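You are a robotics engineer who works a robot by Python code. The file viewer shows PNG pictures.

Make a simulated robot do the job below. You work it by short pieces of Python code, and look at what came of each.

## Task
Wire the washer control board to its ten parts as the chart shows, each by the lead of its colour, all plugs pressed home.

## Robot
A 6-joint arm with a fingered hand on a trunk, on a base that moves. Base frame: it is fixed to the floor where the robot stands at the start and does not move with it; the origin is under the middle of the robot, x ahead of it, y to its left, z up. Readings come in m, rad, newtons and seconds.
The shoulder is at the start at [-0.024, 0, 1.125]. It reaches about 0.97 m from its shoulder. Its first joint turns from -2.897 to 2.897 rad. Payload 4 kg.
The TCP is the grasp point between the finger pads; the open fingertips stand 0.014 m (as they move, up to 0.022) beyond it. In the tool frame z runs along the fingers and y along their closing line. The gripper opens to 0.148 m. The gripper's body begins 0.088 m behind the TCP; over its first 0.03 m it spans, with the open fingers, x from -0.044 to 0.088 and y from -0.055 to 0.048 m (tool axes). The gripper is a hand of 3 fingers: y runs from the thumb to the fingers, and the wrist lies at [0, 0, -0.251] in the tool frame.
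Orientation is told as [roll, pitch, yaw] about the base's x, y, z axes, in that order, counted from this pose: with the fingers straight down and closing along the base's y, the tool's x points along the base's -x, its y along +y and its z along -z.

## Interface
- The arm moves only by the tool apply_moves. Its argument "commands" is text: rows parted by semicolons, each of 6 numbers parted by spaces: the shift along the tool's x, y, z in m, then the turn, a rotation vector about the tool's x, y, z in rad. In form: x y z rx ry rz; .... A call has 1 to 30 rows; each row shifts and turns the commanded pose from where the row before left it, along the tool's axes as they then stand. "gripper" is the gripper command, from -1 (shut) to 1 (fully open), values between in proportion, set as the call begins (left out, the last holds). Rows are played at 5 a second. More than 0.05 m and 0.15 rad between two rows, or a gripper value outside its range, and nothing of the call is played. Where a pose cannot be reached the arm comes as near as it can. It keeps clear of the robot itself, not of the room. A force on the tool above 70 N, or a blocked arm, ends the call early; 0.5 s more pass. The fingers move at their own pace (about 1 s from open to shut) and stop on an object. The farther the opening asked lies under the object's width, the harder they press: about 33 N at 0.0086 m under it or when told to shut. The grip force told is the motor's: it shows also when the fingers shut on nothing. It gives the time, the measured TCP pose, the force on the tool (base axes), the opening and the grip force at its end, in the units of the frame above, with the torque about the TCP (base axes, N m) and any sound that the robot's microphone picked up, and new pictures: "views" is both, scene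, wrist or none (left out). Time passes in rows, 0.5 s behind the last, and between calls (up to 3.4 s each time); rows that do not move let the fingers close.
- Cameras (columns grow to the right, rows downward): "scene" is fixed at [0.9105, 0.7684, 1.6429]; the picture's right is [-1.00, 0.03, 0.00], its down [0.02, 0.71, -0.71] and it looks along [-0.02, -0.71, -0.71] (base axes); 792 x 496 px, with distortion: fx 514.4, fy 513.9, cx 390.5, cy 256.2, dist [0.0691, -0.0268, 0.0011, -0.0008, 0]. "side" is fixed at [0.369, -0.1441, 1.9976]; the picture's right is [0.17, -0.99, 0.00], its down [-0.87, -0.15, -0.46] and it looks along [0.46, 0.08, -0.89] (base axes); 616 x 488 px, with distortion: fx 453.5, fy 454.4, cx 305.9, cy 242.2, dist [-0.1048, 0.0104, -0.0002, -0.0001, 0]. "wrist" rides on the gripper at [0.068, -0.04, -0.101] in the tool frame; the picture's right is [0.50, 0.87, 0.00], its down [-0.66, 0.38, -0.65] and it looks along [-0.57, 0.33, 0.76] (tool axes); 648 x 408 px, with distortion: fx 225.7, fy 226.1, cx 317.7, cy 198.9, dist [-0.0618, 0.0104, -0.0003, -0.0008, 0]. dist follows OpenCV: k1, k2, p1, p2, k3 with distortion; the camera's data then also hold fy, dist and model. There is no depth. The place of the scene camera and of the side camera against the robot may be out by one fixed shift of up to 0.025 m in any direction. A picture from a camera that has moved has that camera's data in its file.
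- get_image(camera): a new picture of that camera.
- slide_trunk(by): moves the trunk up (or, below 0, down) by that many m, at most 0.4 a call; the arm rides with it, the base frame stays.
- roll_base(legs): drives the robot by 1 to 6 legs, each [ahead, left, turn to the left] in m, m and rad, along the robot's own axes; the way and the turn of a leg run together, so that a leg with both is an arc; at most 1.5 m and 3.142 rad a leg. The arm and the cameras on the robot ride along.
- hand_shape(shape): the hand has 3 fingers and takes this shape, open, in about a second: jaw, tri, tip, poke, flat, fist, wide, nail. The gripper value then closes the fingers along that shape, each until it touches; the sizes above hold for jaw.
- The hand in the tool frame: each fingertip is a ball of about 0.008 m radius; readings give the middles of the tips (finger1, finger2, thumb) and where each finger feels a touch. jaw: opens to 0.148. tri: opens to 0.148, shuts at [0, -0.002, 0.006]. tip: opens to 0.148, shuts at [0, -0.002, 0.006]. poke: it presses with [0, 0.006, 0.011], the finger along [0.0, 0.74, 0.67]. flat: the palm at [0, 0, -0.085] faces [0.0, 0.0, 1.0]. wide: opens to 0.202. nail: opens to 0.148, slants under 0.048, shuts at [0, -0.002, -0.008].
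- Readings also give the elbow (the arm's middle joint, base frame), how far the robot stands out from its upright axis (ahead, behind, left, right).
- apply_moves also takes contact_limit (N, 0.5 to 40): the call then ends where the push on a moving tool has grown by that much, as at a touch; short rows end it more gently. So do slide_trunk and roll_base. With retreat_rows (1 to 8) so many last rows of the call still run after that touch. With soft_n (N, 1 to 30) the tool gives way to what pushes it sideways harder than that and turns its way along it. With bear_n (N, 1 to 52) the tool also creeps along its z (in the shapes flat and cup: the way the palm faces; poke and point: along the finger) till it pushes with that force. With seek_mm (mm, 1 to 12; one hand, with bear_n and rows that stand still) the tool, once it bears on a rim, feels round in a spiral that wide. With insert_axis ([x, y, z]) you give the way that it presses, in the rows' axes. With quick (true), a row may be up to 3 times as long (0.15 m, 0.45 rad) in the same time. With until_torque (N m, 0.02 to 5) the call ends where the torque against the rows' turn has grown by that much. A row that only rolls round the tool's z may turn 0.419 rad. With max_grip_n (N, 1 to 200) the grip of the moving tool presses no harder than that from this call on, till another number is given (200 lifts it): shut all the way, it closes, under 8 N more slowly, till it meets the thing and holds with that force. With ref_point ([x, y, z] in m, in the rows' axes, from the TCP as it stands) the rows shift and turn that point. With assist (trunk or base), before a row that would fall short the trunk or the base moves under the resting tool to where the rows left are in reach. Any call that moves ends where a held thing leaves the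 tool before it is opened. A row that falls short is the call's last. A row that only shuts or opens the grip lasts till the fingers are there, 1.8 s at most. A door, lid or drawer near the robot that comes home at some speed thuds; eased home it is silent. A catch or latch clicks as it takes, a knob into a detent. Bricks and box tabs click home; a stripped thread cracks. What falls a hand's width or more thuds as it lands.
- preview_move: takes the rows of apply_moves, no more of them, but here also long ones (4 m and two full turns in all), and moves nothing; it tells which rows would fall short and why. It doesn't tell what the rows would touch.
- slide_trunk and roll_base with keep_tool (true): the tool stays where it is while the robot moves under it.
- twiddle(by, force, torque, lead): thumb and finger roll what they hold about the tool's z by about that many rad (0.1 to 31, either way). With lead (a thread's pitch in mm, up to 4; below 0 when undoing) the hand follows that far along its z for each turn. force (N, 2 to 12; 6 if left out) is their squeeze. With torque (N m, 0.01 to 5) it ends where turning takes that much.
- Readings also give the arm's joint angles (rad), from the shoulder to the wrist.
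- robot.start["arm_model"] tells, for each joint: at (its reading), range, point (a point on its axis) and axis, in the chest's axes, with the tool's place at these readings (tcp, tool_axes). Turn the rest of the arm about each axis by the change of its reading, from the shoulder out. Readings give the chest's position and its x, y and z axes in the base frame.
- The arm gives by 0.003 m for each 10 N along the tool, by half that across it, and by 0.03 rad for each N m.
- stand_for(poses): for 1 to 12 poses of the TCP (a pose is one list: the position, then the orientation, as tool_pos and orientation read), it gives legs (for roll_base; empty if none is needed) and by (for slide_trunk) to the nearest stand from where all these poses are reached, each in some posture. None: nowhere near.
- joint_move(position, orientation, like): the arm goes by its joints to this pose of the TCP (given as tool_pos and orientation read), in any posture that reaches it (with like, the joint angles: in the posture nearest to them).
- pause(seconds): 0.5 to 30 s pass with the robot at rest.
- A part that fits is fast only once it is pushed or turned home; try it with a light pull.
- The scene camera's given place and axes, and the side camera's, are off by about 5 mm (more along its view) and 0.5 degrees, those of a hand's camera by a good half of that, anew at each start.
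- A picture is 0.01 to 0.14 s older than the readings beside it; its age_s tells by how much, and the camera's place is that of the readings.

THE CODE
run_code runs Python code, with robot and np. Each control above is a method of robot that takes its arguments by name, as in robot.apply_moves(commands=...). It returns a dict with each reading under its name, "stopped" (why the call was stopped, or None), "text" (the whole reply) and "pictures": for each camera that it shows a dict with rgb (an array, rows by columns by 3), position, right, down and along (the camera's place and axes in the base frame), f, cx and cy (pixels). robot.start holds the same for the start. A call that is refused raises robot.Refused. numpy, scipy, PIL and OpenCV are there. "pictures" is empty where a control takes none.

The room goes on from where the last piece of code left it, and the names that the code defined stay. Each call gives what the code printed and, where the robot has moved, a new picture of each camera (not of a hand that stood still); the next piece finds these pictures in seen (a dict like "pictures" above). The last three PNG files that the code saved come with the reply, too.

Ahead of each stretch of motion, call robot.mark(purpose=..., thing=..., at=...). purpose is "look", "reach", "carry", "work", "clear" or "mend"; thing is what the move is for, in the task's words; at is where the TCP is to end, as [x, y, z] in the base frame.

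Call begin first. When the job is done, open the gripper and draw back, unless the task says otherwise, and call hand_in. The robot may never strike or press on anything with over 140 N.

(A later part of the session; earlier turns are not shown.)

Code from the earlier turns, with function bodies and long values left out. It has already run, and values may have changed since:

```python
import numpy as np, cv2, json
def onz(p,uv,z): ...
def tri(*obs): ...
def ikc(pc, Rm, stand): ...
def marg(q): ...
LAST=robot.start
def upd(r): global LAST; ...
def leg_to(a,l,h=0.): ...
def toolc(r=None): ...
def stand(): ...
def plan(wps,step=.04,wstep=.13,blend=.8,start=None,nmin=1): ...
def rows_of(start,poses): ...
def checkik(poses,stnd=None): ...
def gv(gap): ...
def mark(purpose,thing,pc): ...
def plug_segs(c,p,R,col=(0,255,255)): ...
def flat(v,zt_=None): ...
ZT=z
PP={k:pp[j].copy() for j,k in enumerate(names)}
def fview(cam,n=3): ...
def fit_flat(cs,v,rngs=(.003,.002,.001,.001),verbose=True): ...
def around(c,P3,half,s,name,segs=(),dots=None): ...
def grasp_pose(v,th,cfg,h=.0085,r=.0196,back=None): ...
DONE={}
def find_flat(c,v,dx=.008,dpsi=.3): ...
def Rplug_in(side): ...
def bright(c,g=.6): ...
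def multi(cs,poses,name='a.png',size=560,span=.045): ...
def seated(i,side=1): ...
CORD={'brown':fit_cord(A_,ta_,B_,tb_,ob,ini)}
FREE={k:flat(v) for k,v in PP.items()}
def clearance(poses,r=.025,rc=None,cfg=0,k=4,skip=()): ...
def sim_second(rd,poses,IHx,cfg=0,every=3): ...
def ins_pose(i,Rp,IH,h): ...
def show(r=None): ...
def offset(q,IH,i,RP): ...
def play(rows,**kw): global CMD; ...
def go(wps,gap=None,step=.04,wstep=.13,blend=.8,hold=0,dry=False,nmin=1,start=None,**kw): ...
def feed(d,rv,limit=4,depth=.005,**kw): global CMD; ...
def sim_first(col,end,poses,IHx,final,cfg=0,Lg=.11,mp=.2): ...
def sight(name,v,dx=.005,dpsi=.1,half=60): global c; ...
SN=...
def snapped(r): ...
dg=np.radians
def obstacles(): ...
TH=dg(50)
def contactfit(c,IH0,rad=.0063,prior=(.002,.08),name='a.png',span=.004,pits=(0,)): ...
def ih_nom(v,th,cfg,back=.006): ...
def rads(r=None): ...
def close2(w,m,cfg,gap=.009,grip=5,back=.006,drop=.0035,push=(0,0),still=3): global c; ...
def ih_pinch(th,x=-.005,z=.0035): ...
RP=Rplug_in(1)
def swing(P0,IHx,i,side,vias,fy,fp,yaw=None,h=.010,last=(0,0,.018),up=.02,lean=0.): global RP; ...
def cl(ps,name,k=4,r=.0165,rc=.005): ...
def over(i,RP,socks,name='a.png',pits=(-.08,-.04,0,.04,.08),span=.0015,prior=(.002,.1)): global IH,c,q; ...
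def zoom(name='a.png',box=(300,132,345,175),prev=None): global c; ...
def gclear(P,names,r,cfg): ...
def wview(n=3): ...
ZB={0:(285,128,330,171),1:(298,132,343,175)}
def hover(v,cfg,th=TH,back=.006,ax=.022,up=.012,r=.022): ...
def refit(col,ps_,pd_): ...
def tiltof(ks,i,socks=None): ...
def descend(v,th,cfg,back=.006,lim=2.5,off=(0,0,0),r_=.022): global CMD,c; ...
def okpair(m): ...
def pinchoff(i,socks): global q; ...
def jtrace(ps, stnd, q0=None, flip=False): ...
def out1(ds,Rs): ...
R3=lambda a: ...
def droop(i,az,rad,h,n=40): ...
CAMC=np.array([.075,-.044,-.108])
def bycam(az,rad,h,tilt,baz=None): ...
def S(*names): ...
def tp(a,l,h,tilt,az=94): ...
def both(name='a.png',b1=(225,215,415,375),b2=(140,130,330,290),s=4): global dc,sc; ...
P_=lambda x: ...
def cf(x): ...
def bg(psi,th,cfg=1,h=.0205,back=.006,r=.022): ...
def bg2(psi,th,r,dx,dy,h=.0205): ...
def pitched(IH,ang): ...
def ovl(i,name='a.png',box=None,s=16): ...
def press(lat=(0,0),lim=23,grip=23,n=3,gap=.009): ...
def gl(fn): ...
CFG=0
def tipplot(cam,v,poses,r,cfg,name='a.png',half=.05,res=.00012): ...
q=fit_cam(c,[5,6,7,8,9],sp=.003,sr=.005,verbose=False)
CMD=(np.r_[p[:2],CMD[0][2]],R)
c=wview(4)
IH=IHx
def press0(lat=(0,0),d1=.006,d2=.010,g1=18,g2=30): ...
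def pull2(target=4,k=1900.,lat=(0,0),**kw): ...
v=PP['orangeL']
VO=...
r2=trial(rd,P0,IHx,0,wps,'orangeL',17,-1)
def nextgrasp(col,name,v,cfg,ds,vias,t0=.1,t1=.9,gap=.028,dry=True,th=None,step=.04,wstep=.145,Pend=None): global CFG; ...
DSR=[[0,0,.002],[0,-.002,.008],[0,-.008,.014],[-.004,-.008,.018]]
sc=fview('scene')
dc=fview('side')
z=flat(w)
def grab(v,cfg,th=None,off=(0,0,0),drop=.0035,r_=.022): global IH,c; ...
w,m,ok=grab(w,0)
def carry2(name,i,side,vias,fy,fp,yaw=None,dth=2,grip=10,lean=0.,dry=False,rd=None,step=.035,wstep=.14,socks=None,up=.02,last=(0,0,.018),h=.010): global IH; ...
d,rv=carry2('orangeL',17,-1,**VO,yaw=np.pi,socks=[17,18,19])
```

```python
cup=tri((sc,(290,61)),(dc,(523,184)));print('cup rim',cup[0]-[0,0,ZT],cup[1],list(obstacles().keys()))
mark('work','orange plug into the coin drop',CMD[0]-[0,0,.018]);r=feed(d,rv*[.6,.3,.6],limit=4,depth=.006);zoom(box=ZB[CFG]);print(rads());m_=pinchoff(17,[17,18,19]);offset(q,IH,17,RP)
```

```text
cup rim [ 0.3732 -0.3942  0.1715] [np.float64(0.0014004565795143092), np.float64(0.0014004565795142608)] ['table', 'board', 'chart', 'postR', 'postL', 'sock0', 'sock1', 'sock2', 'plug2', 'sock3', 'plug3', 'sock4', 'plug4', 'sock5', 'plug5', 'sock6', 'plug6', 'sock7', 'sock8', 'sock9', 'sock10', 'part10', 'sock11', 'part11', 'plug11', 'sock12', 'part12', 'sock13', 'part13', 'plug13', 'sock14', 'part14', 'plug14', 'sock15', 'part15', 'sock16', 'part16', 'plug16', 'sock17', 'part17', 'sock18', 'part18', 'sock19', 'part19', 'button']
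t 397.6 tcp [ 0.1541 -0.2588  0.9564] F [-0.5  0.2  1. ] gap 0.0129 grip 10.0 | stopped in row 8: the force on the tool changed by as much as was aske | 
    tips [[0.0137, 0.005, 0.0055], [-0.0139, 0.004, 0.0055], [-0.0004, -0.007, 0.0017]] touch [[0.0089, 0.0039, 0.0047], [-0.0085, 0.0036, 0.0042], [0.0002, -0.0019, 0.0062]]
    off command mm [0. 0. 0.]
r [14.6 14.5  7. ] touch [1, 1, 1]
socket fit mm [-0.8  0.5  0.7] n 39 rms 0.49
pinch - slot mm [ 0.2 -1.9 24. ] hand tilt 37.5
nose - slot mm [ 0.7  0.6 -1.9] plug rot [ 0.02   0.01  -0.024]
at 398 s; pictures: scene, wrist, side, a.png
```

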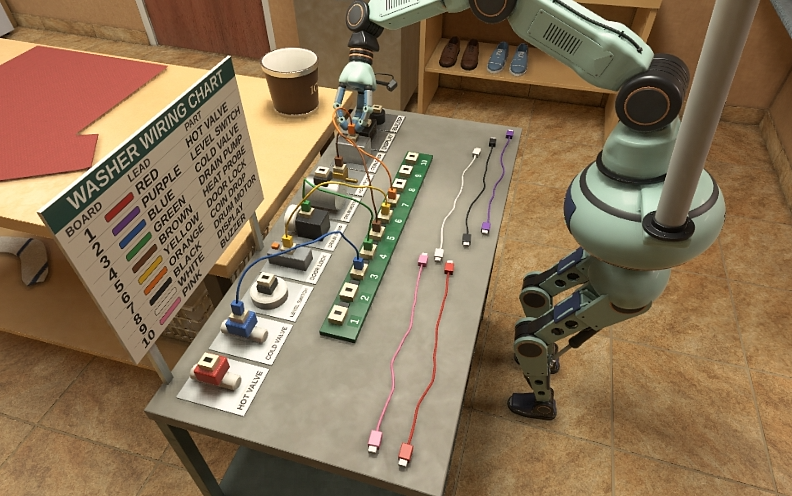

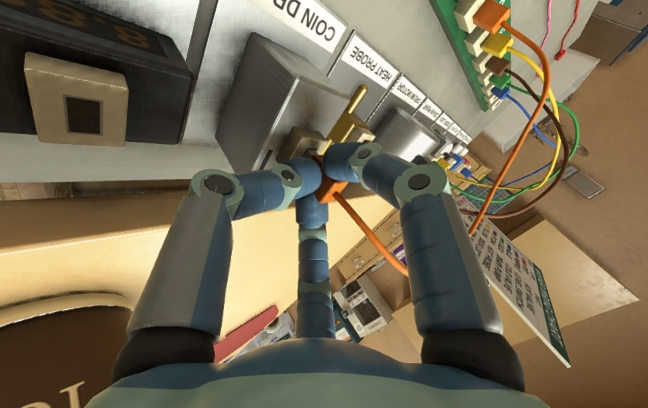

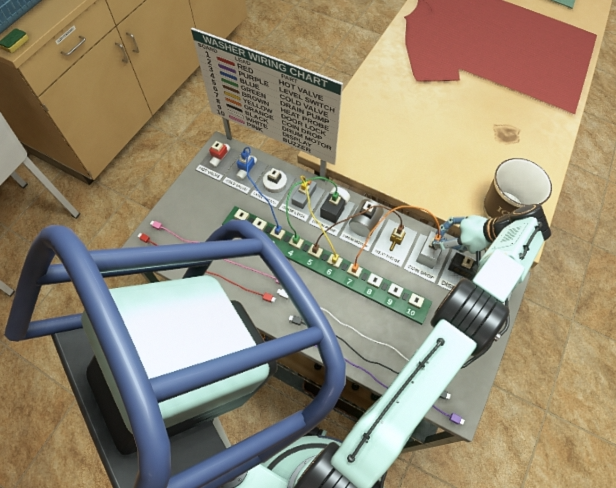

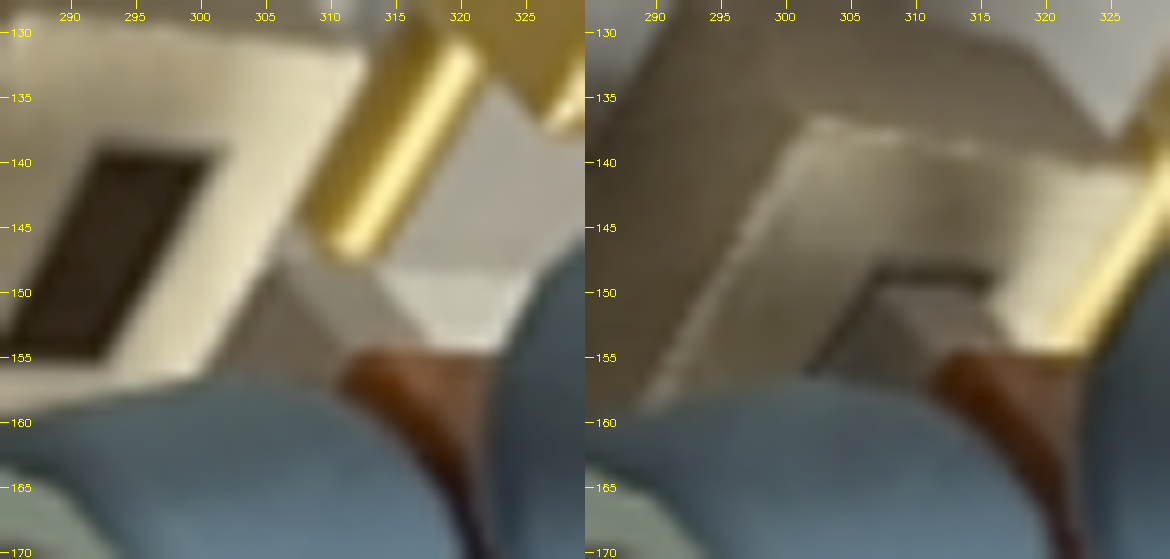

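```python
r=press0();ok=snapped(r)
if ok: r=pull2(4.5,gripper=gv(.007),max_grip_n=18)
zoom(box=ZB[CFG]);m_=pinchoff(17,[17,18,19])
```

```text
t 398.4 tcp [ 0.1544 -0.258   0.9535] F [-1.7 -1.8  7.8] gap 0.0138 grip 18.8 |  | 
    tips [[0.0137, 0.005, 0.0055], [-0.0131, 0.0023, 0.0048], [0.0001, -0.0053, 0.0015]] touch [[0.0093, 0.0047, 0.0057], [-0.0089, 0.0043, 0.005], [-0.0005, -0.0021, 0.0074]]
    off command mm [0.4 0.8 3.1]
snap False r [14.6 13.3  5.3] touch [1, 1, 1]
t 399.5 tcp [ 0.154  -0.2608  0.9458] F [-1.  -3.5 14. ] gap 0.0139 grip 30.3 |  | snap
    tips [[0.0145, 0.0029, 0.0049], [-0.0128, 0.0043, 0.0038], [0.0003, -0.0022, -0.0013]] touch [[0.0092, 0.0031, 0.0044], [-0.0081, 0.004, 0.0035], [0.0002, -0.0007, 0.0055]]
    heard: snap
    off command mm [-0.  -2.   5.4]
snap True r [14.8 13.5  2.2] touch [1, 1, 1]
t 401.2 tcp [ 0.1547 -0.2576  0.949 ] F [-0.5 -1.4 -6.6] gap 0.0135 grip 18.2 |  | 
    tips [[0.0145, 0.0029, 0.0049], [-0.0136, 0.0028, 0.0047], [0.0003, -0.0045, 0.0006]] touch [[0.009, 0.0029, 0.0049], [-0.0096, 0.0027, 0.005], [0.0001, -0.0018, 0.0061]]
    off command mm [ 0.7  1.2 -1.1]
r [14.8 13.9  4.5] touch [1, 1, 1]
socket fit mm [-1.4 -1.5  0.3] n 13 rms 0.14
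pinch - slot mm [-1.9 -4.6 17.1] hand tilt 37.9
at 401 s; pictures: scene, wrist, side, a.png
```

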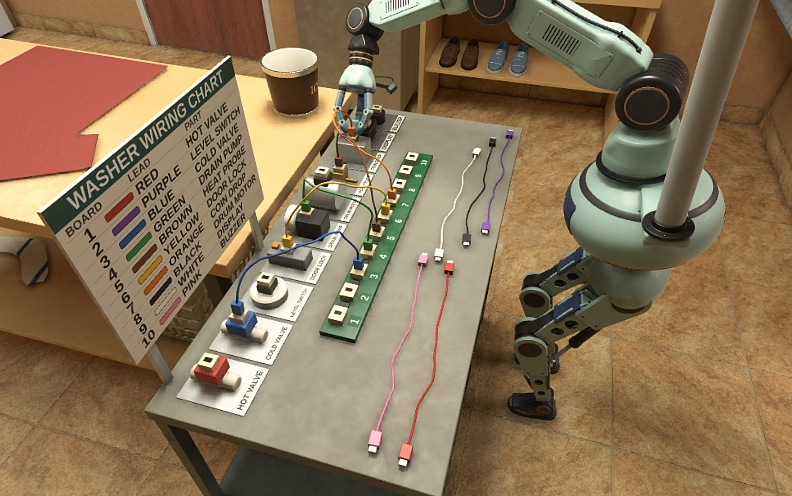

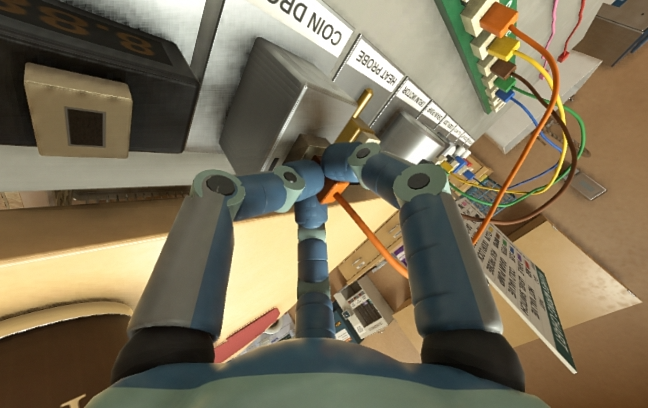

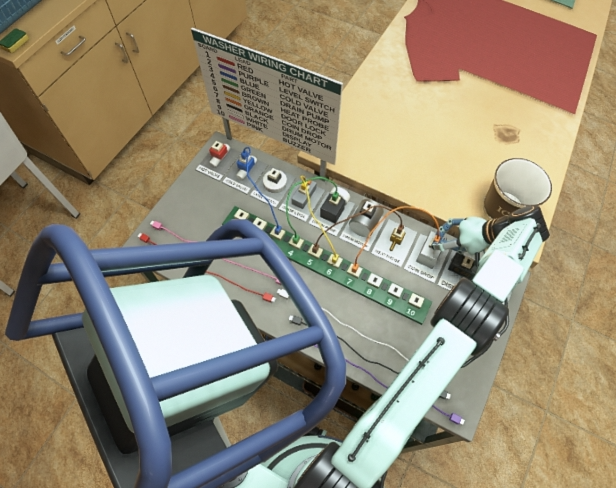

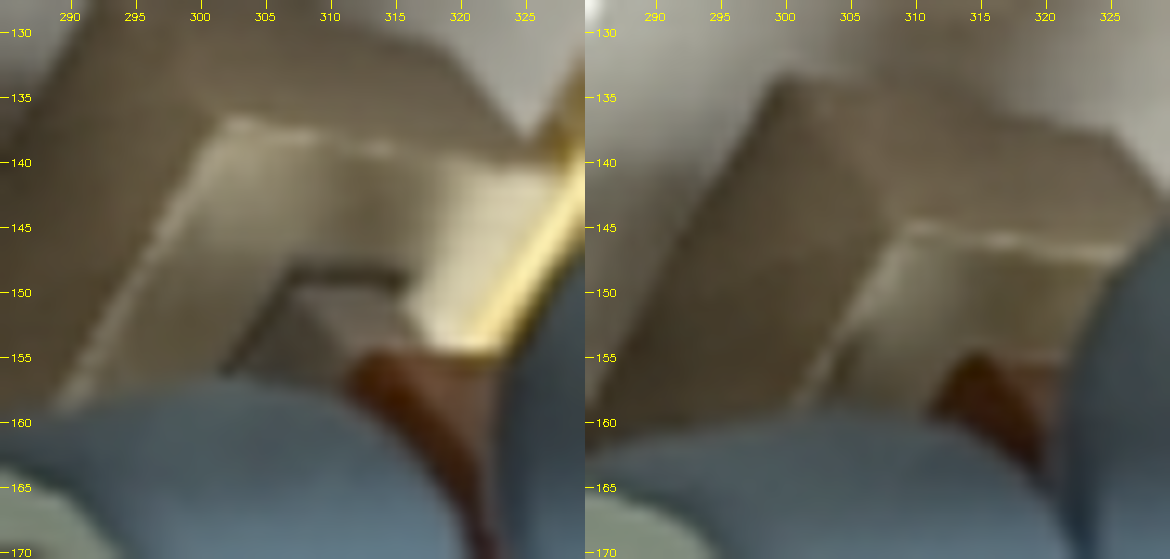

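```python
DONE[17]='orange';sc=fview('scene',5);dc=fview('side',5);c=wview(3)
both('a.png',b1=(320,90,430,215),b2=(335,170,460,295),s=6)
for nm in('blackR','whiteR','purpleR','blackL','purpleL'):
    PP[nm]=fit_flat([sc],PP[nm],rngs=(.002,.001),verbose=False);FREE[nm]=flat(PP[nm]);print(nm,np.round(PP[nm],4))
CORD['orange']=r2.curve()
v=PP['blackR'];P0,IHx=ih_nom(v,TH,0,back=.006);print(ikc(*P0,stand())[0][0].round(2),cl([P0],'blackR',r=.022,rc=None))
for vias in([(-.16,-.39,.075),(-.07,-.27,.11)],[(-.12,-.42,.06),(-.02,-.36,.09),(0,-.24,.10)],[(-.17,-.38,.11),(-.1,-.26,.17),(-.03,-.18,.13)]):
    n=len(vias);wps=swing(P0,IHx,7,-1,vias,np.linspace(.3,.9,n),np.linspace(.3,.9,n),up=.02)
    s0,ps=plan(wps,.035,.14,.8,start=P0);print(len(ps),checkik(ps),cl(ps[1:],'blackR'))
    rd=sim_first('black','R',ps,IHx,seated(7,-1),0)
```

```text
blackR [-0.1867 -0.4199 -1.4648]
whiteR [-0.1532 -0.3592 -1.6595]
purpleR [-0.2263 -0.4723 -1.5945]
blackL [-0.1916 -0.0174  1.7324]
purpleL [-0.2264 -0.0678  1.5305]
[-0.17  0.57  0.    2.49 -1.55  0.89  0.06] [((-1.9, 0, 17), 'whiteR'), ((-1.6, 0, 0), 'table'), ((38.4, 0, 24), 'purpleR'), ((104.2, 0, 20), 'board')]
16 margin -0.23 reach 0.498 jump 6.09 [((18.7, 14, 28), 'sock8'), ((19.2, 14, 25), 'sock7'), ((26.1, 0, 16), 'whiteR'), ((30.4, 0, 0), 'table')]
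  free plug p [-0.193  0.039  0.009] nose [-1.   -0.06  0.01] face [-0.02  0.56  0.83] hand-cord 34 
  cord [[0.003, -0.117, 0.099], [0.001, -0.054, 0.099], [-0.018, -0.003, 0.068], [-0.059, 0.029, 0.032], [-0.118, 0.041, 0.012]]
15 margin -0.21 reach 0.506 jump 6.09 [((18.7, 13, 28), 'sock8'), ((19.2, 13, 25), 'sock7'), ((25.4, 0, 16), 'whiteR'), ((26.1, 0, 0), 'table')]
  free plug p [-0.199 -0.004  0.008] nose [-0.96 -0.28  0.03] face [-0.28  0.96  0.06] hand-cord 34 
  cord [[0.005, -0.116, 0.098], [0.004, -0.054, 0.097], [-0.019, -0.006, 0.063], [-0.065, 0.016, 0.027], [-0.126, 0.014, 0.009]]
15 margin -0.26 reach 0.498 jump 6.13 [((18.7, 13, 28), 'sock8'), ((19.2, 13, 25), 'sock7'), ((31.0, 13, 28), 'board'), ((34.6, 0, 16), 'whiteR')]
  free plug p [-0.217  0.016  0.006] nose [-0.13  0.99  0.01] face [-0.02  0.01 -1.  ] hand-cord 6 
  cord [[-0.034, -0.159, 0.098], [-0.095, -0.166, 0.095], [-0.148, -0.153, 0.062], [-0.184, -0.115, 0.027], [-0.205, -0.058, 0.008]]
at 401 s; pictures: a.png
```

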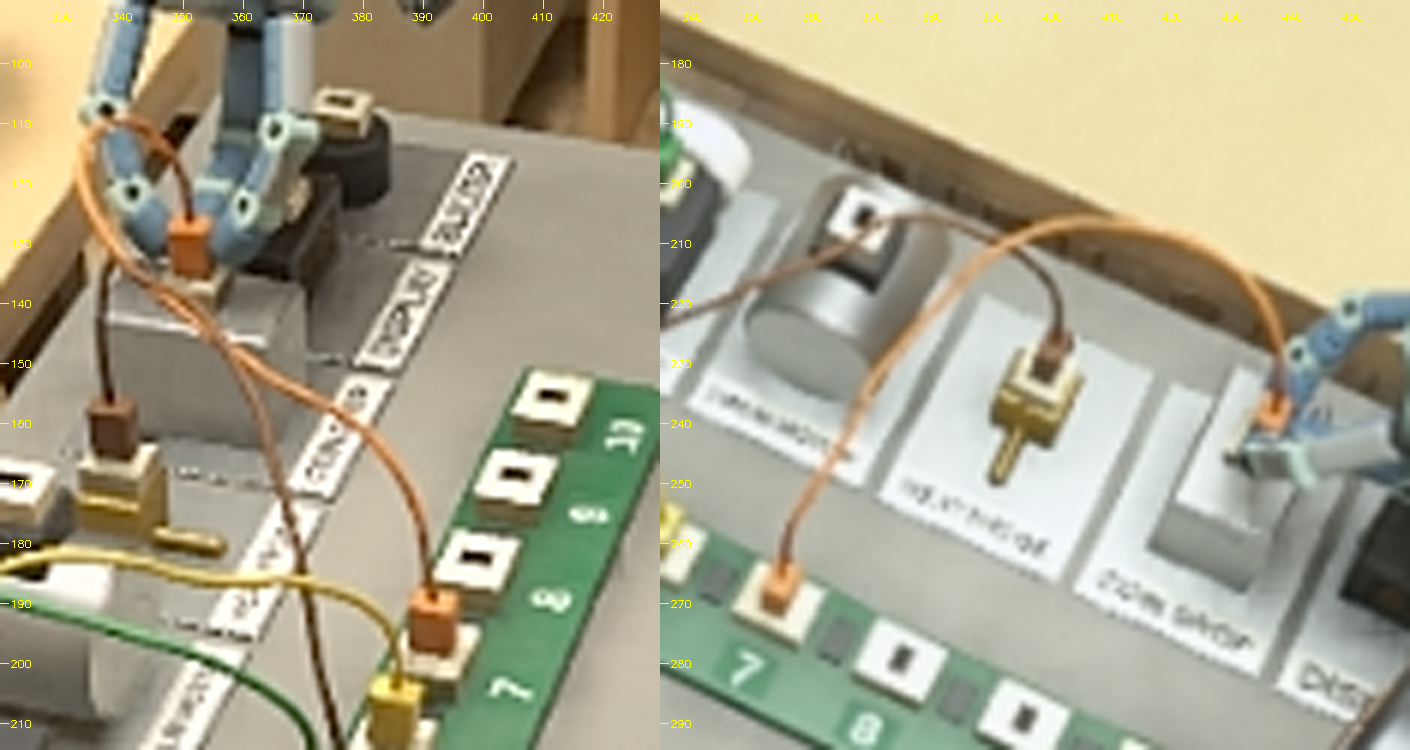

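```python
refit('orange',[(391,185),(390,174),(385,163),(376,157),(365,152),(355,144),(345,137),(337,130),(333,119),(336,111),(342,110),(348,115),(351,123)],[(365,263),(368,255),(374,244),(381,231),(389,219),(398,210),(410,206),(423,208),(435,215),(445,224),(449,233)])
def ikline(ps,stnd,q0):
    Q=jtrace(ps,stnd,q0)
    return 'unreach' if Q is None else 'margin %.2f j7 %.2f..%.2f'%(min(marg(x) for x in Q),Q[0,6],Q[-1,6])
v=PP['blackR'];P0,IHx=ih_nom(v,TH,0,back=.006)
for vias,fy,fp in(([(-.19,-.34,.03),(-.17,-.28,.06),(-.08,-.21,.10)],[0,.3,.8],[0,.3,.8]),([(-.19,-.33,.04),(-.18,-.25,.08),(-.09,-.19,.11)],[0,.3,.8],[.1,.4,.8]),([(-.19,-.36,.08),(-.15,-.27,.14),(-.06,-.19,.13)],[0,.3,.8],[.2,.5,.85]),([(-.17,-.38,.13),(-.09,-.27,.2),(-.02,-.18,.15)],[.3,.6,.9],[.3,.6,.9])):
    wps=swing(P0,IHx,7,-1,vias,fy,fp,up=.015);s0,ps=plan(wps,.035,.14,.8,start=P0)
    print(vias,[ikline([P0]+ps,np.array(st),None) for st in([-.473,-.05,0],[-.473,.05,0],[-.55,-.15,0])])
    rd=sim_first('black','R',ps,IHx,seated(7,-1),0)
v=PP['blackL'];P0,IHx=ih_nom(v,TH,1,back=.006);print('L first',cl([P0],'blackL',r=.022,rc=None))
for vias,fy,fp in(([(-.17,-.05,.07),(-.12,-.12,.11),(-.05,-.17,.11)],[.15,.5,.85],[.35,.6,.85]),):
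    wps=swing(P0,IHx,7,-1,vias,fy,fp,yaw=-np.pi,up=.02);s0,ps=plan(wps,.035,.14,.8,start=P0);CFG=1
    print([ikline([P0]+ps,np.array(st),None) for st in([-.473,-.27,0],[-.473,-.12,0])],cl(ps[1:],'blackL'));CFG=0
    rd=sim_first('black','L',ps,IHx,seated(7,-1),1)
```

```text
orange [[0.008, -0.106, 0.075], [0.026, -0.113, 0.1], [0.053, -0.114, 0.117], [0.082, -0.115, 0.13], [0.111, -0.12, 0.143], [0.139, -0.13, 0.155], [0.16, -0.152, 0.163], [0.173, -0.182, 0.163], [0.177, -0.212, 0.155], [0.176, -0.242, 0.143], [0.166, -0.261, 0.121]]
[(-0.19, -0.34, 0.03), (-0.17, -0.28, 0.06), (-0.08, -0.21, 0.1)] ['margin 0.12 j7 -0.03..-2.49', 'margin 0.26 j7 -0.13..-2.50', 'margin 0.30 j7 -0.21..-2.30']
  free plug p [-0.192  0.125  0.006] nose [-0.75  0.66 -0.  ] face [-0. -0.  1.] hand-cord 34 
  cord [[-0.011, -0.117, 0.098], [-0.034, -0.059, 0.096], [-0.06, -0.01, 0.065], [-0.093, 0.033, 0.031], [-0.135, 0.076, 0.011]]
[(-0.19, -0.33, 0.04), (-0.18, -0.25, 0.08), (-0.09, -0.19, 0.11)] ['margin 0.12 j7 -0.03..-2.49', 'margin 0.27 j7 -0.13..-2.50', 'margin 0.29 j7 -0.21..-2.30']
  free plug p [-0.179  0.14   0.006] nose [-0.66  0.75 -0.  ] face [-0.01 -0.    1.  ] hand-cord 34 
  cord [[-0.012, -0.116, 0.097], [-0.036, -0.059, 0.093], [-0.061, -0.009, 0.063], [-0.092, 0.037, 0.031], [-0.13, 0.084, 0.011]]
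[(-0.19, -0.36, 0.08), (-0.15, -0.27, 0.14), (-0.06, -0.19, 0.13)] ['margin 0.19 j7 -0.03..-2.49', 'margin 0.39 j7 -0.13..-2.50', 'margin 0.31 j7 -0.21..-2.30']
  free plug p [-0.195  0.07   0.008] nose [-0.03  1.    0.  ] face [-1.   -0.03 -0.04] hand-cord 18 
  cord [[-0.033, -0.145, 0.099], [-0.094, -0.131, 0.1], [-0.142, -0.105, 0.069], [-0.174, -0.063, 0.034], [-0.19, -0.005, 0.012]]
[(-0.17, -0.38, 0.13), (-0.09, -0.27, 0.2), (-0.02, -0.18, 0.15)] ['margin 0.21 j7 -0.03..-2.49', 'margin 0.40 j7 -0.13..-2.50', 'margin 0.33 j7 -0.21..-2.30']
  free plug p [-0.185  0.02   0.008] nose [-0.99 -0.15  0.02] face [-0.15  0.99  0.05] hand-cord 34 
  cord [[0.008, -0.117, 0.098], [0.012, -0.055, 0.097], [-0.006, -0.004, 0.064], [-0.05, 0.024, 0.028], [-0.11, 0.029, 0.01]]
L first [((-7.5, 0, 28), 'purpleL'), ((-1.6, 0, 24), 'table'), ((49.0, 0, 12), 'whiteL'), ((56.4, 0, 0), 'redR')]
['margin 0.13 j7 -1.98..1.80', 'margin 0.08 j7 -1.99..1.72'] [((18.7, 27, 4), 'sock8'), ((19.2, 27, 1), 'sock7'), ((19.7, 0, 28), 'purpleL'), ((25.8, 0, 12), 'table')]
  free plug p [-0.168 -0.433  0.008] nose [-0.15 -0.99 -0.  ] face [ 0.99 -0.15 -0.02] hand-cord -7 
  cord [[-0.029, -0.17, 0.097], [-0.078, -0.209, 0.095], [-0.114, -0.251, 0.065], [-0.139, -0.3, 0.032], [-0.155, -0.359, 0.013]]
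at 401 s; pictures: none, as the robot has not moved
```

```python
ST=np.array([-.475,-.03,0]);_,IH1=ih_nom(np.array([-.2,.13,dg(120)]),dg(56),1,back=.006)
for nm,P in(('motor',ins_pose(15,Rplug_in(1),IH1,0)),('Lgrasp',ih_nom(np.array([-.2,.13,dg(125)]),TH,1)[0]),('Rhover',hover(PP['blackR'],0))):
    s,d_=ikc(*P,ST);print(nm,s[0].round(2),round(d_,3),round(marg(s[0]),2))
CFG=1;print(cl([ins_pose(15,Rplug_in(1),IH1,-.007)],'blackL',k=6));CFG=0
print(LAST.get('trunk travel'))
v=PP['blackR'];hv=hover(v,0);dl=stand()[1]-ST[1];Pend=(hv[0]+[0,dl,.035],hv[1])
ps=nextgrasp('orange','blackR',v,0,DSR,[(.11,-.33,.16),(-.03,-.48,.17)],t0=.1,t1=1,Pend=Pend)
for p,R in ps[::2]: print(np.round(p-[0,0,ZT],3),'cam',np.round(p+R@CAMC-[0,0,ZT],3),'wrist',np.round(p-.25*R[:,2]-[0,0,ZT],3),clearance([(p,R)],r=.022,cfg=0,k=1))
```

```text
motor [-0.21  0.87  0.    0.97 -0.62  1.36 -0.12] 0.672 0.65
Lgrasp [ 0.    0.65  0.    2.11  0.82  1.04 -1.85] 0.423 0.46
Rhover [ 0.54  0.52  0.    2.36 -2.12  0.73 -0.12] 0.347 0.21
[((3.7, 0, 0), 'sock15'), ((8.6, 0, 47), 'chart'), ((9.9, 0, 11), 'cord green'), ((13.6, 0, 42), 'cord yellow'), ((25.5, 0, 0), 'part15'), ((29.9, 0, 32), 'cord brown')]
None
23 rows margin 0.18 reach 0.677 jump 0.31 [((15.6, 0, 12), 'cord orange'), ((42.8, 0, 12), 'plug17'), ((57.1, 0, 24), 'sock17'), ((58.4, 0, 28), 'sock18'), ((60.1, 0, 24), 'part17')]
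[ 0.154 -0.259  0.092] cam [ 0.084 -0.363  0.152] wrist [ 0.164 -0.413  0.289] [((1.7, 0, 0), 'plug17')]
[ 0.154 -0.269  0.114] cam [ 0.084 -0.373  0.174] wrist [ 0.164 -0.423  0.311] [((0.3, 0, 13), 'cord orange')]
[ 0.139 -0.291  0.14 ] cam [ 0.069 -0.395  0.199] wrist [ 0.149 -0.445  0.336] [((15.6, 0, 12), 'cord orange')]
[ 0.108 -0.332  0.159] cam [ 0.039 -0.425  0.235] wrist [ 0.129 -0.463  0.37 ] [((67.5, 0, 12), 'cord orange')]
[ 0.081 -0.361  0.162] cam [ 0.019 -0.428  0.266] wrist [ 0.125 -0.445  0.393] [((97.3, 0, 12), 'sock18')]
[ 0.052 -0.392  0.164] cam [-0.    -0.429  0.287] wrist [ 0.12  -0.424  0.403] [((110.8, 0, 16), 'sock18')]
[ 0.019 -0.427  0.166] cam [-0.021 -0.429  0.299] wrist [ 0.11  -0.401  0.398] [((131.9, 0, 16), 'part18')]
[-0.018 -0.468  0.169] cam [-0.051 -0.435  0.299] wrist [ 0.085 -0.381  0.379] [((145.0, 0, 12), 'table')]
[-0.063 -0.514  0.156] cam [-0.097 -0.452  0.275] wrist [ 0.034 -0.368  0.335] [((132.4, 0, 12), 'table')]
[-0.113 -0.566  0.134] cam [-0.163 -0.49   0.24 ] wrist [-0.05  -0.376  0.285] [((116.1, 0, 16), 'table')]
[-0.164 -0.618  0.113] cam [-0.233 -0.553  0.214] wrist [-0.15  -0.417  0.26 ] [((112.1, 0, 20), 'table')]
[-0.189 -0.644  0.082] cam [-0.269 -0.597  0.185] wrist [-0.209 -0.453  0.243] [((97.4, 0, 20), 'table')]
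at 401 s; pictures: none, as the robot has not moved
```

```python
DSR2=[[0,0,.002],[0,-.003,.008],[0,-.012,.012],[-.002,-.02,.014]]
r=nextgrasp('orange','blackR',v,0,DSR2,[(.12,-.345,.15),(-.03,-.48,.16)],t0=.12,t1=1,Pend=Pend,gap=.026,dry=False)
sc=fview('scene');dc=fview('side');tiltof([sc,dc],17);both('b.png',b1=(320,90,430,215),b2=(335,170,460,295),s=5)
mark('reach','black lead, plug',hv[0]+[0,0,.035]);r=upd(robot.roll_base(legs=[leg_to(*ST[:2])]));CMD=toolc();show();print(stand())
c=wview(4);w=find_flat(c,v,dx=.008,dpsi=.15);around(c,flat(w)[0],70,6,'a.png',plug_segs(c,*flat(w)))
```

```text
23 rows margin 0.18 reach 0.682 jump 0.32 [((27.0, 0, 12), 'cord orange'), ((48.1, 0, 12), 'plug17'), ((51.3, 0, 26), 'sock18'), ((59.1, 0, 24), 'part18'), ((63.7, 0, 12), 'sock17')]
t 406.4 tcp [-0.1891 -0.6435  0.9427] F [-0.1 -0.3 -0.1] gap 0.0254 grip 0.1 |  | 
    off command mm [-0.3  0.1  0.7]
pose [ 0.1517 -0.2498  0.084 ] nose dir [-0.0602 -0.0535 -0.9968] psi -2.415 width dir [-0.9978 -0.0229  0.0615] rms 0.65
   -> the coin drop tilt a,l deg [3.4 3.1] nose short mm 1.5
t 409.0 tcp [-0.1947 -0.3997  0.9436] F [ 0.4 -0.4  0.2] gap 0.0254 grip 0.0 |  | 
[-0.4796 -0.0277 -0.0007]
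flat [-0.184  -0.4213 -1.7274] moved [ 0.0026 -0.0014 -0.2626]
at 409 s; pictures: scene, wrist, side, b.png, a.png
```

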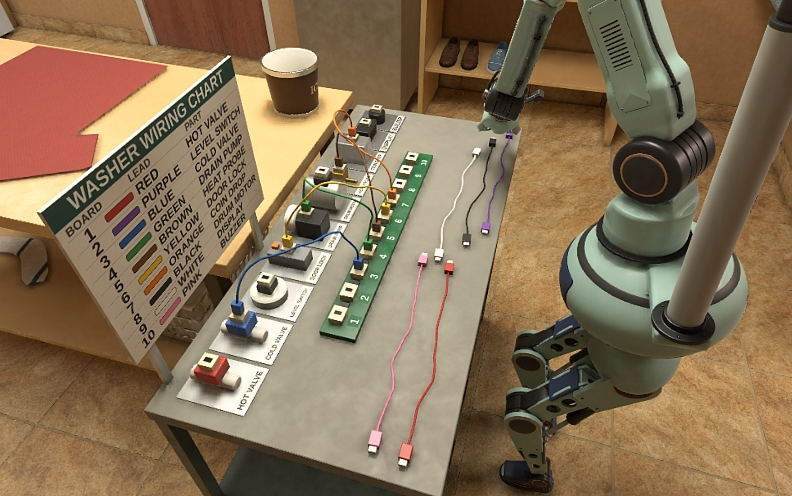

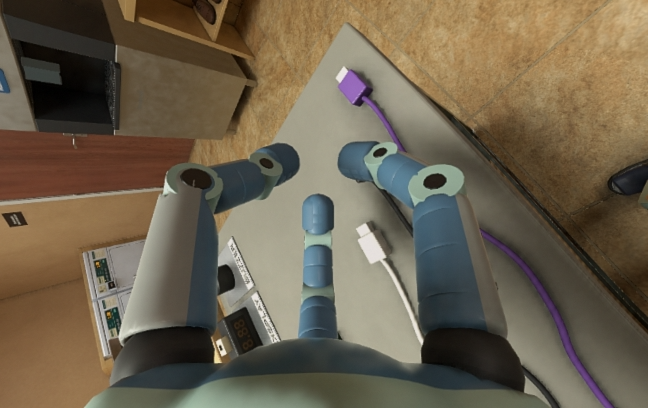

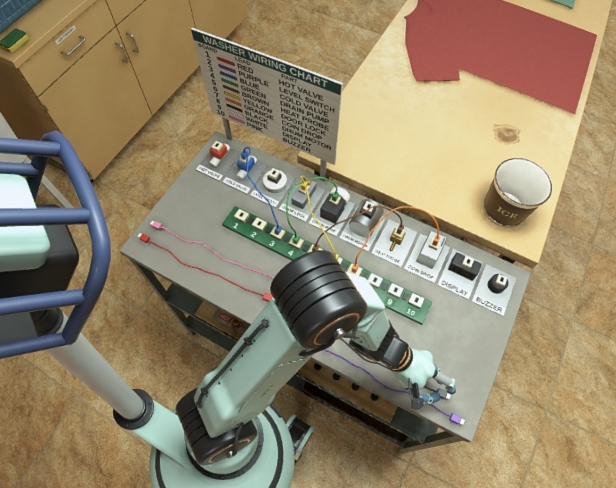

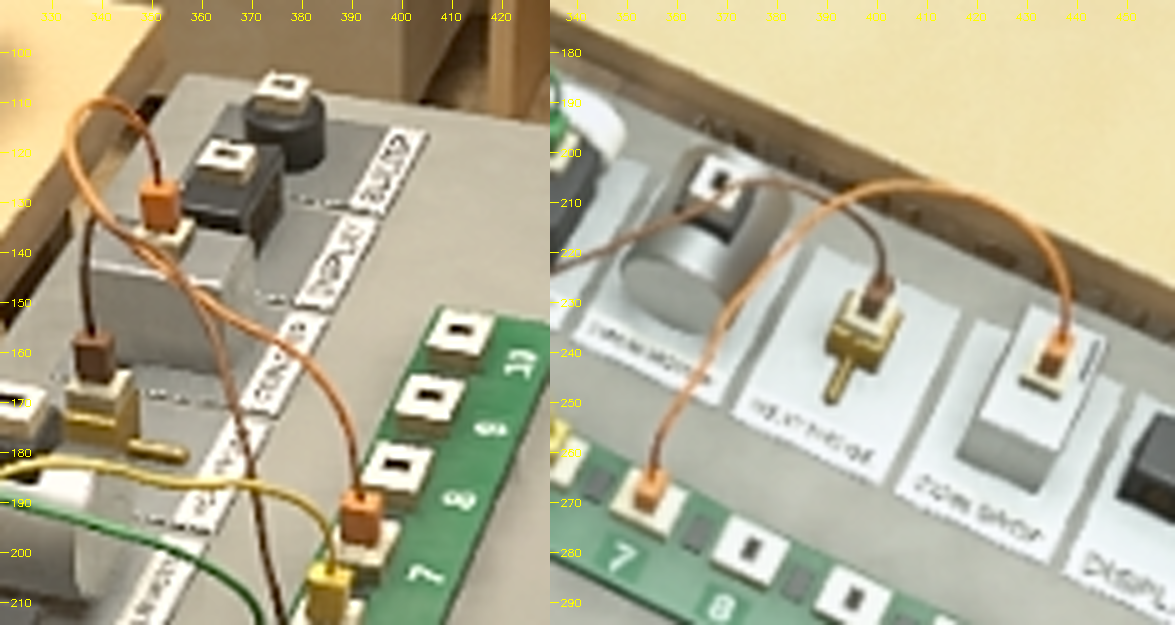

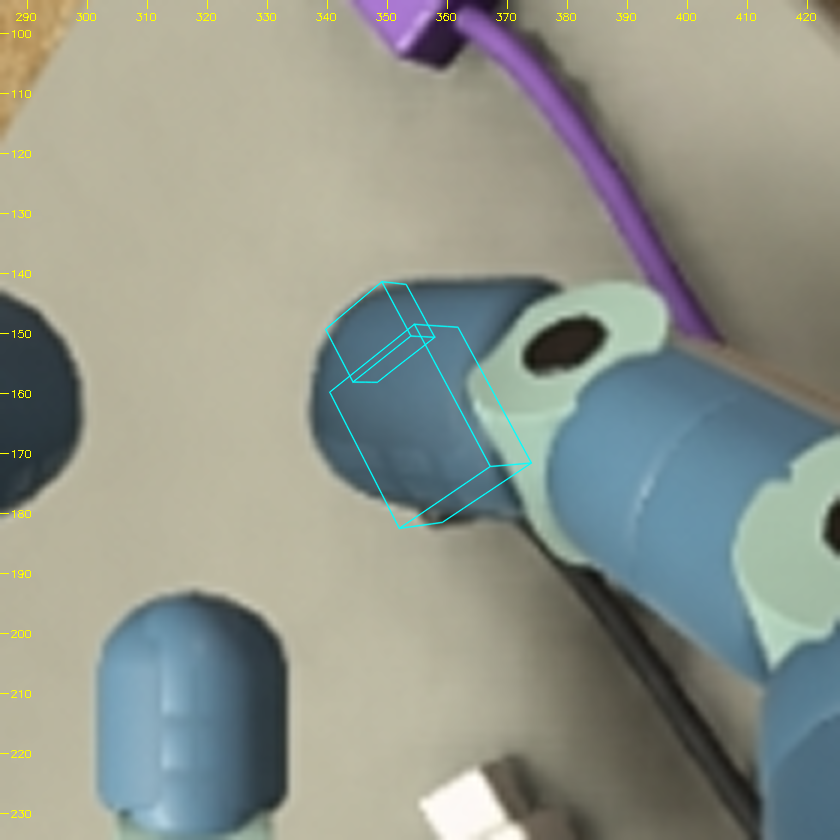

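```python
r=go([hv],step=.015,hold=2);w=sight('blackR',v,dx=.007,dpsi=.15)
PP['whiteR']=find_flat(c,PP['whiteR'],dx=.006,dpsi=.15);FREE['whiteR']=flat(PP['whiteR'])
print(gclear(grasp_pose(w,TH,0,h=.0088,r=.021,back=.006),['whiteR'],.021,0))
```

```text
6 rows margin 0.20 reach 0.352 jump 0.04
t 410.4 tcp [-0.1894 -0.4006  0.9046] F [-0.  -0.1 -0. ] gap 0.0254 grip 0.1 |  | 
    off command mm [-0.6 -0.9 -2.4]
flat [-0.1863 -0.4209 -1.499 ] moved [ 0.0004 -0.001  -0.0343]
flat [-0.1535 -0.3584 -1.6461] moved [-0.0003  0.0008  0.0134]
[1.2]
at 410 s; pictures: scene, wrist, side, a.png
```

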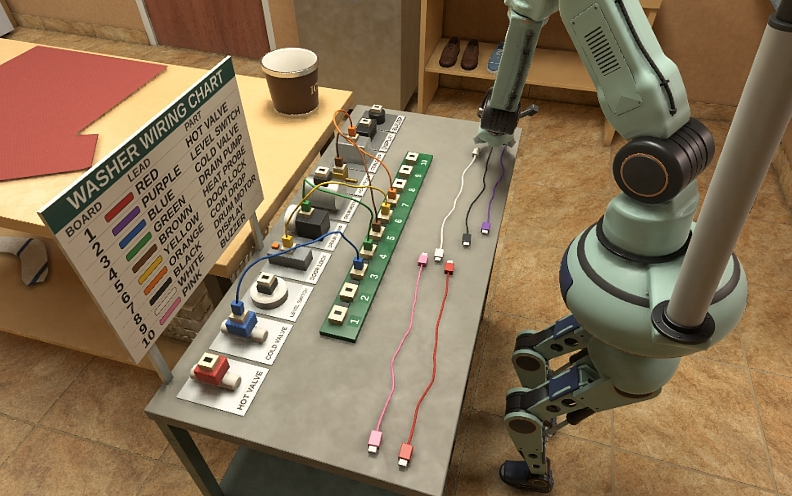

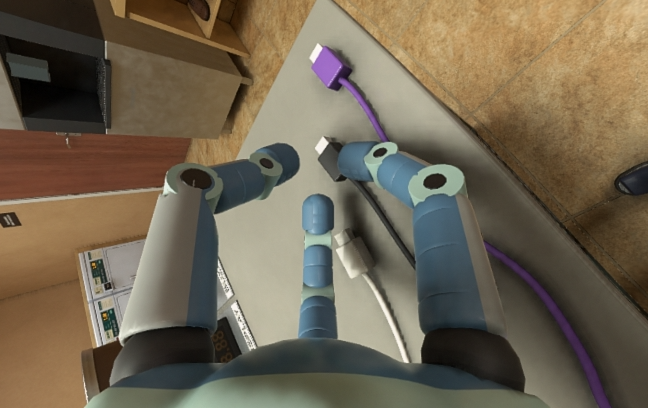

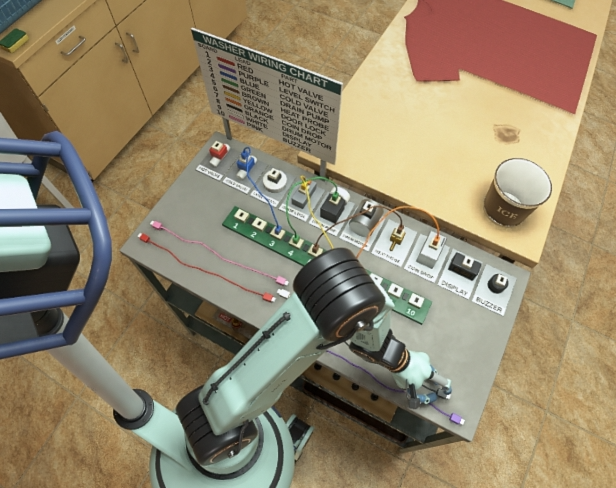

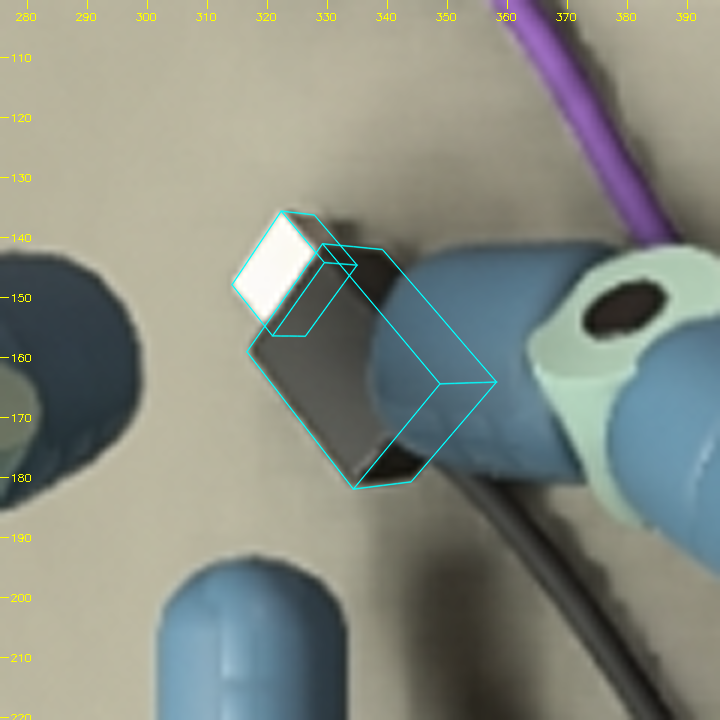

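```python
w,m,ok=grab(w,0,r_=.021)
if ok:
    PP['blackR']=w;FREE['blackR']=flat(w)
    VB=dict(vias=[(-.19,-.335,.042),(-.178,-.26,.072),(-.085,-.195,.105)],fy=[0,.3,.8],fp=[.08,.36,.8])
    ps=carry2('blackR',7,-1,**VB,up=.016,dry=True);rd=sim_first('black','R',ps,IH,seated(7,-1),0)
```

```text
t 413.2 tcp [-0.1879 -0.4168  0.88  ] F [-0.3 -0.2  1. ] gap 0.0254 grip 0.1 | stopped in row 10: the force on the tool changed by as much as was ask | 
    off command mm [0. 0. 0.]
flat [-0.1861 -0.4194 -1.5191] moved [ 0.0002  0.0015 -0.0201]
pair in the plug frame mm [[-5.4, -19.3, 3.4], [-5.4, 17.0, 4.0]] r [20.8 20.5 21. ] touch []
t 414.4 tcp [-0.1861 -0.4162  0.8774] F [-0.4  0.3  1.3] gap 0.0139 grip 5.4 |  | 
    tips [[0.0147, 0.005, 0.0061], [-0.0136, 0.0052, 0.0058], [-0.0003, -0.0096, 0.0036]] touch [[0.0081, 0.006, 0.0058], [-0.009, 0.005, 0.0057], None]
    off command mm [ 1.3 -0.9  0.9]
r [15.5 14.6  9.6] touch [1, 1, 0]
coarse [0.  0.  1.5] -0.04 in hand: theta 50.0 tips [[-5.4, -14.8, 2.8], [-5.1, 13.5, 2.5], [2.4, 0.2, 15.4]] n 67 rms 0.29 moved [-0.6  0.3  0.6] [0.01 0.04 0.02]
15 rows margin 0.18 reach 0.586 jump 0.51
[((8.5, 0, 14), 'whiteR'), ((18.1, 0, 0), 'table'), ((21.1, 13, 25), 'sock7'), ((22.0, 13, 28), 'sock8'), ((29.8, 12, 16), 'cord orange')]
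  free plug p [-0.189  0.132  0.006] nose [-0.71  0.71 -0.  ] face [-0.01 -0.    1.  ] hand-cord 32 
  cord [[-0.012, -0.117, 0.097], [-0.037, -0.059, 0.094], [-0.064, -0.01, 0.063], [-0.096, 0.034, 0.031], [-0.136, 0.079, 0.011]]
at 414 s; pictures: scene, wrist, side, a.png
```

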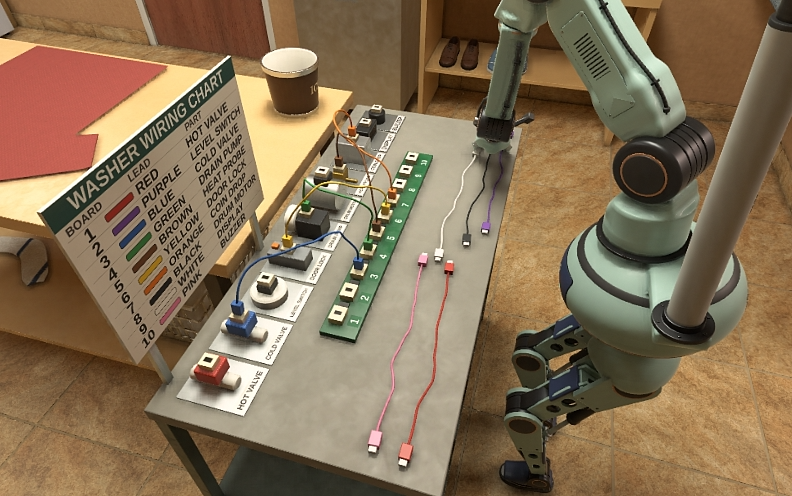

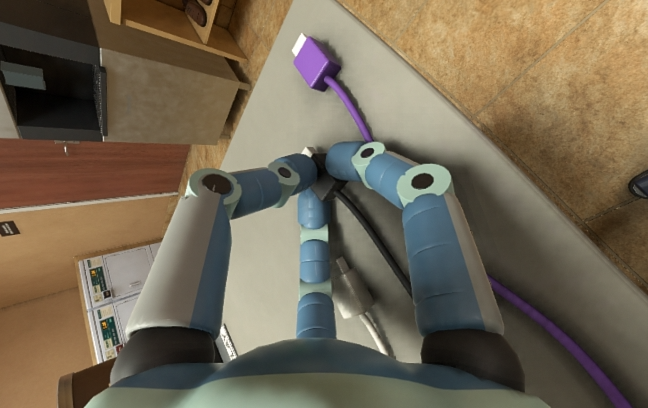

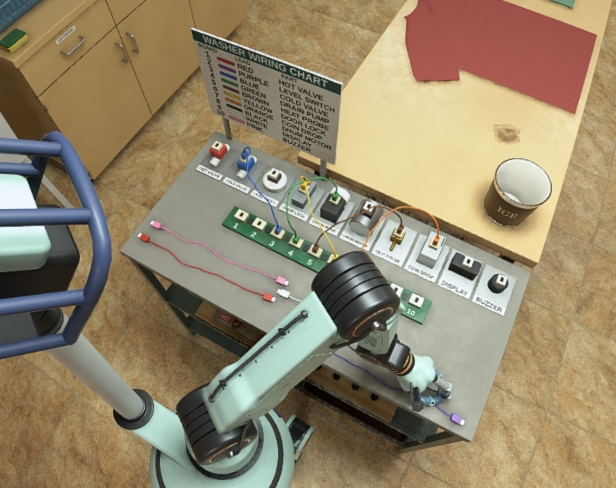

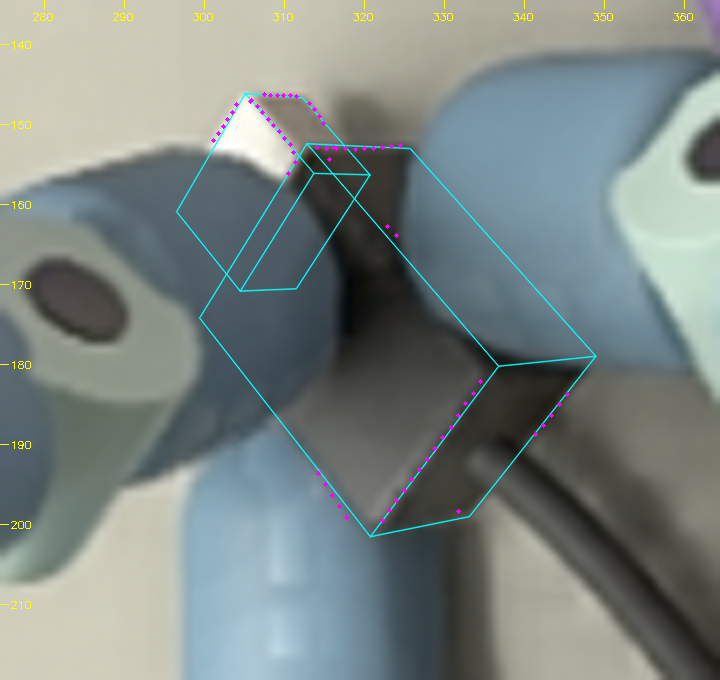

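```python
d,rv=carry2('blackR',7,-1,**VB,up=.016,socks=[6,7,8,9],wstep=.12)
```

```text
17 rows margin 0.18 reach 0.586 jump 0.42
[((8.2, 0, 14), 'whiteR'), ((17.8, 0, 0), 'table'), ((21.1, 15, 25), 'sock7'), ((22.0, 15, 28), 'sock8'), ((29.7, 14, 16), 'cord orange')]
t 418.3 tcp [ 0.0026 -0.1617  0.9228] F [-0.3  0.4 -0.1] gap 0.012 grip 9.6 |  | 
    tips [[0.0138, 0.0026, 0.0053], [-0.014, 0.0032, 0.0063], [-0.0005, -0.0061, 0.0028]] touch [[0.0103, 0.0025, 0.0052], [-0.0078, 0.0024, 0.0047], [-0.0008, -0.001, 0.0059]]
    off command mm [ 2.5 -1.4  0.2]
coarse [1.5 0.  0. ] 0.04 in hand: theta 54.3 tips [[-5.3, -13.5, 4.1], [-4.7, 14.3, 3.2], [-2.2, 0.7, 12.7]] n 83 rms 0.32 moved [ 0.3 -0.4 -0.9] [-0.02  0.   -0.02]
socket fit mm [-0.2 -0.1 -1.6] n 66 rms 0.49
nose - slot mm [1.5 0.3 8.4] plug rot [0.047 0.016 0.016]
at 418 s; pictures: scene, wrist, side, a.png
```

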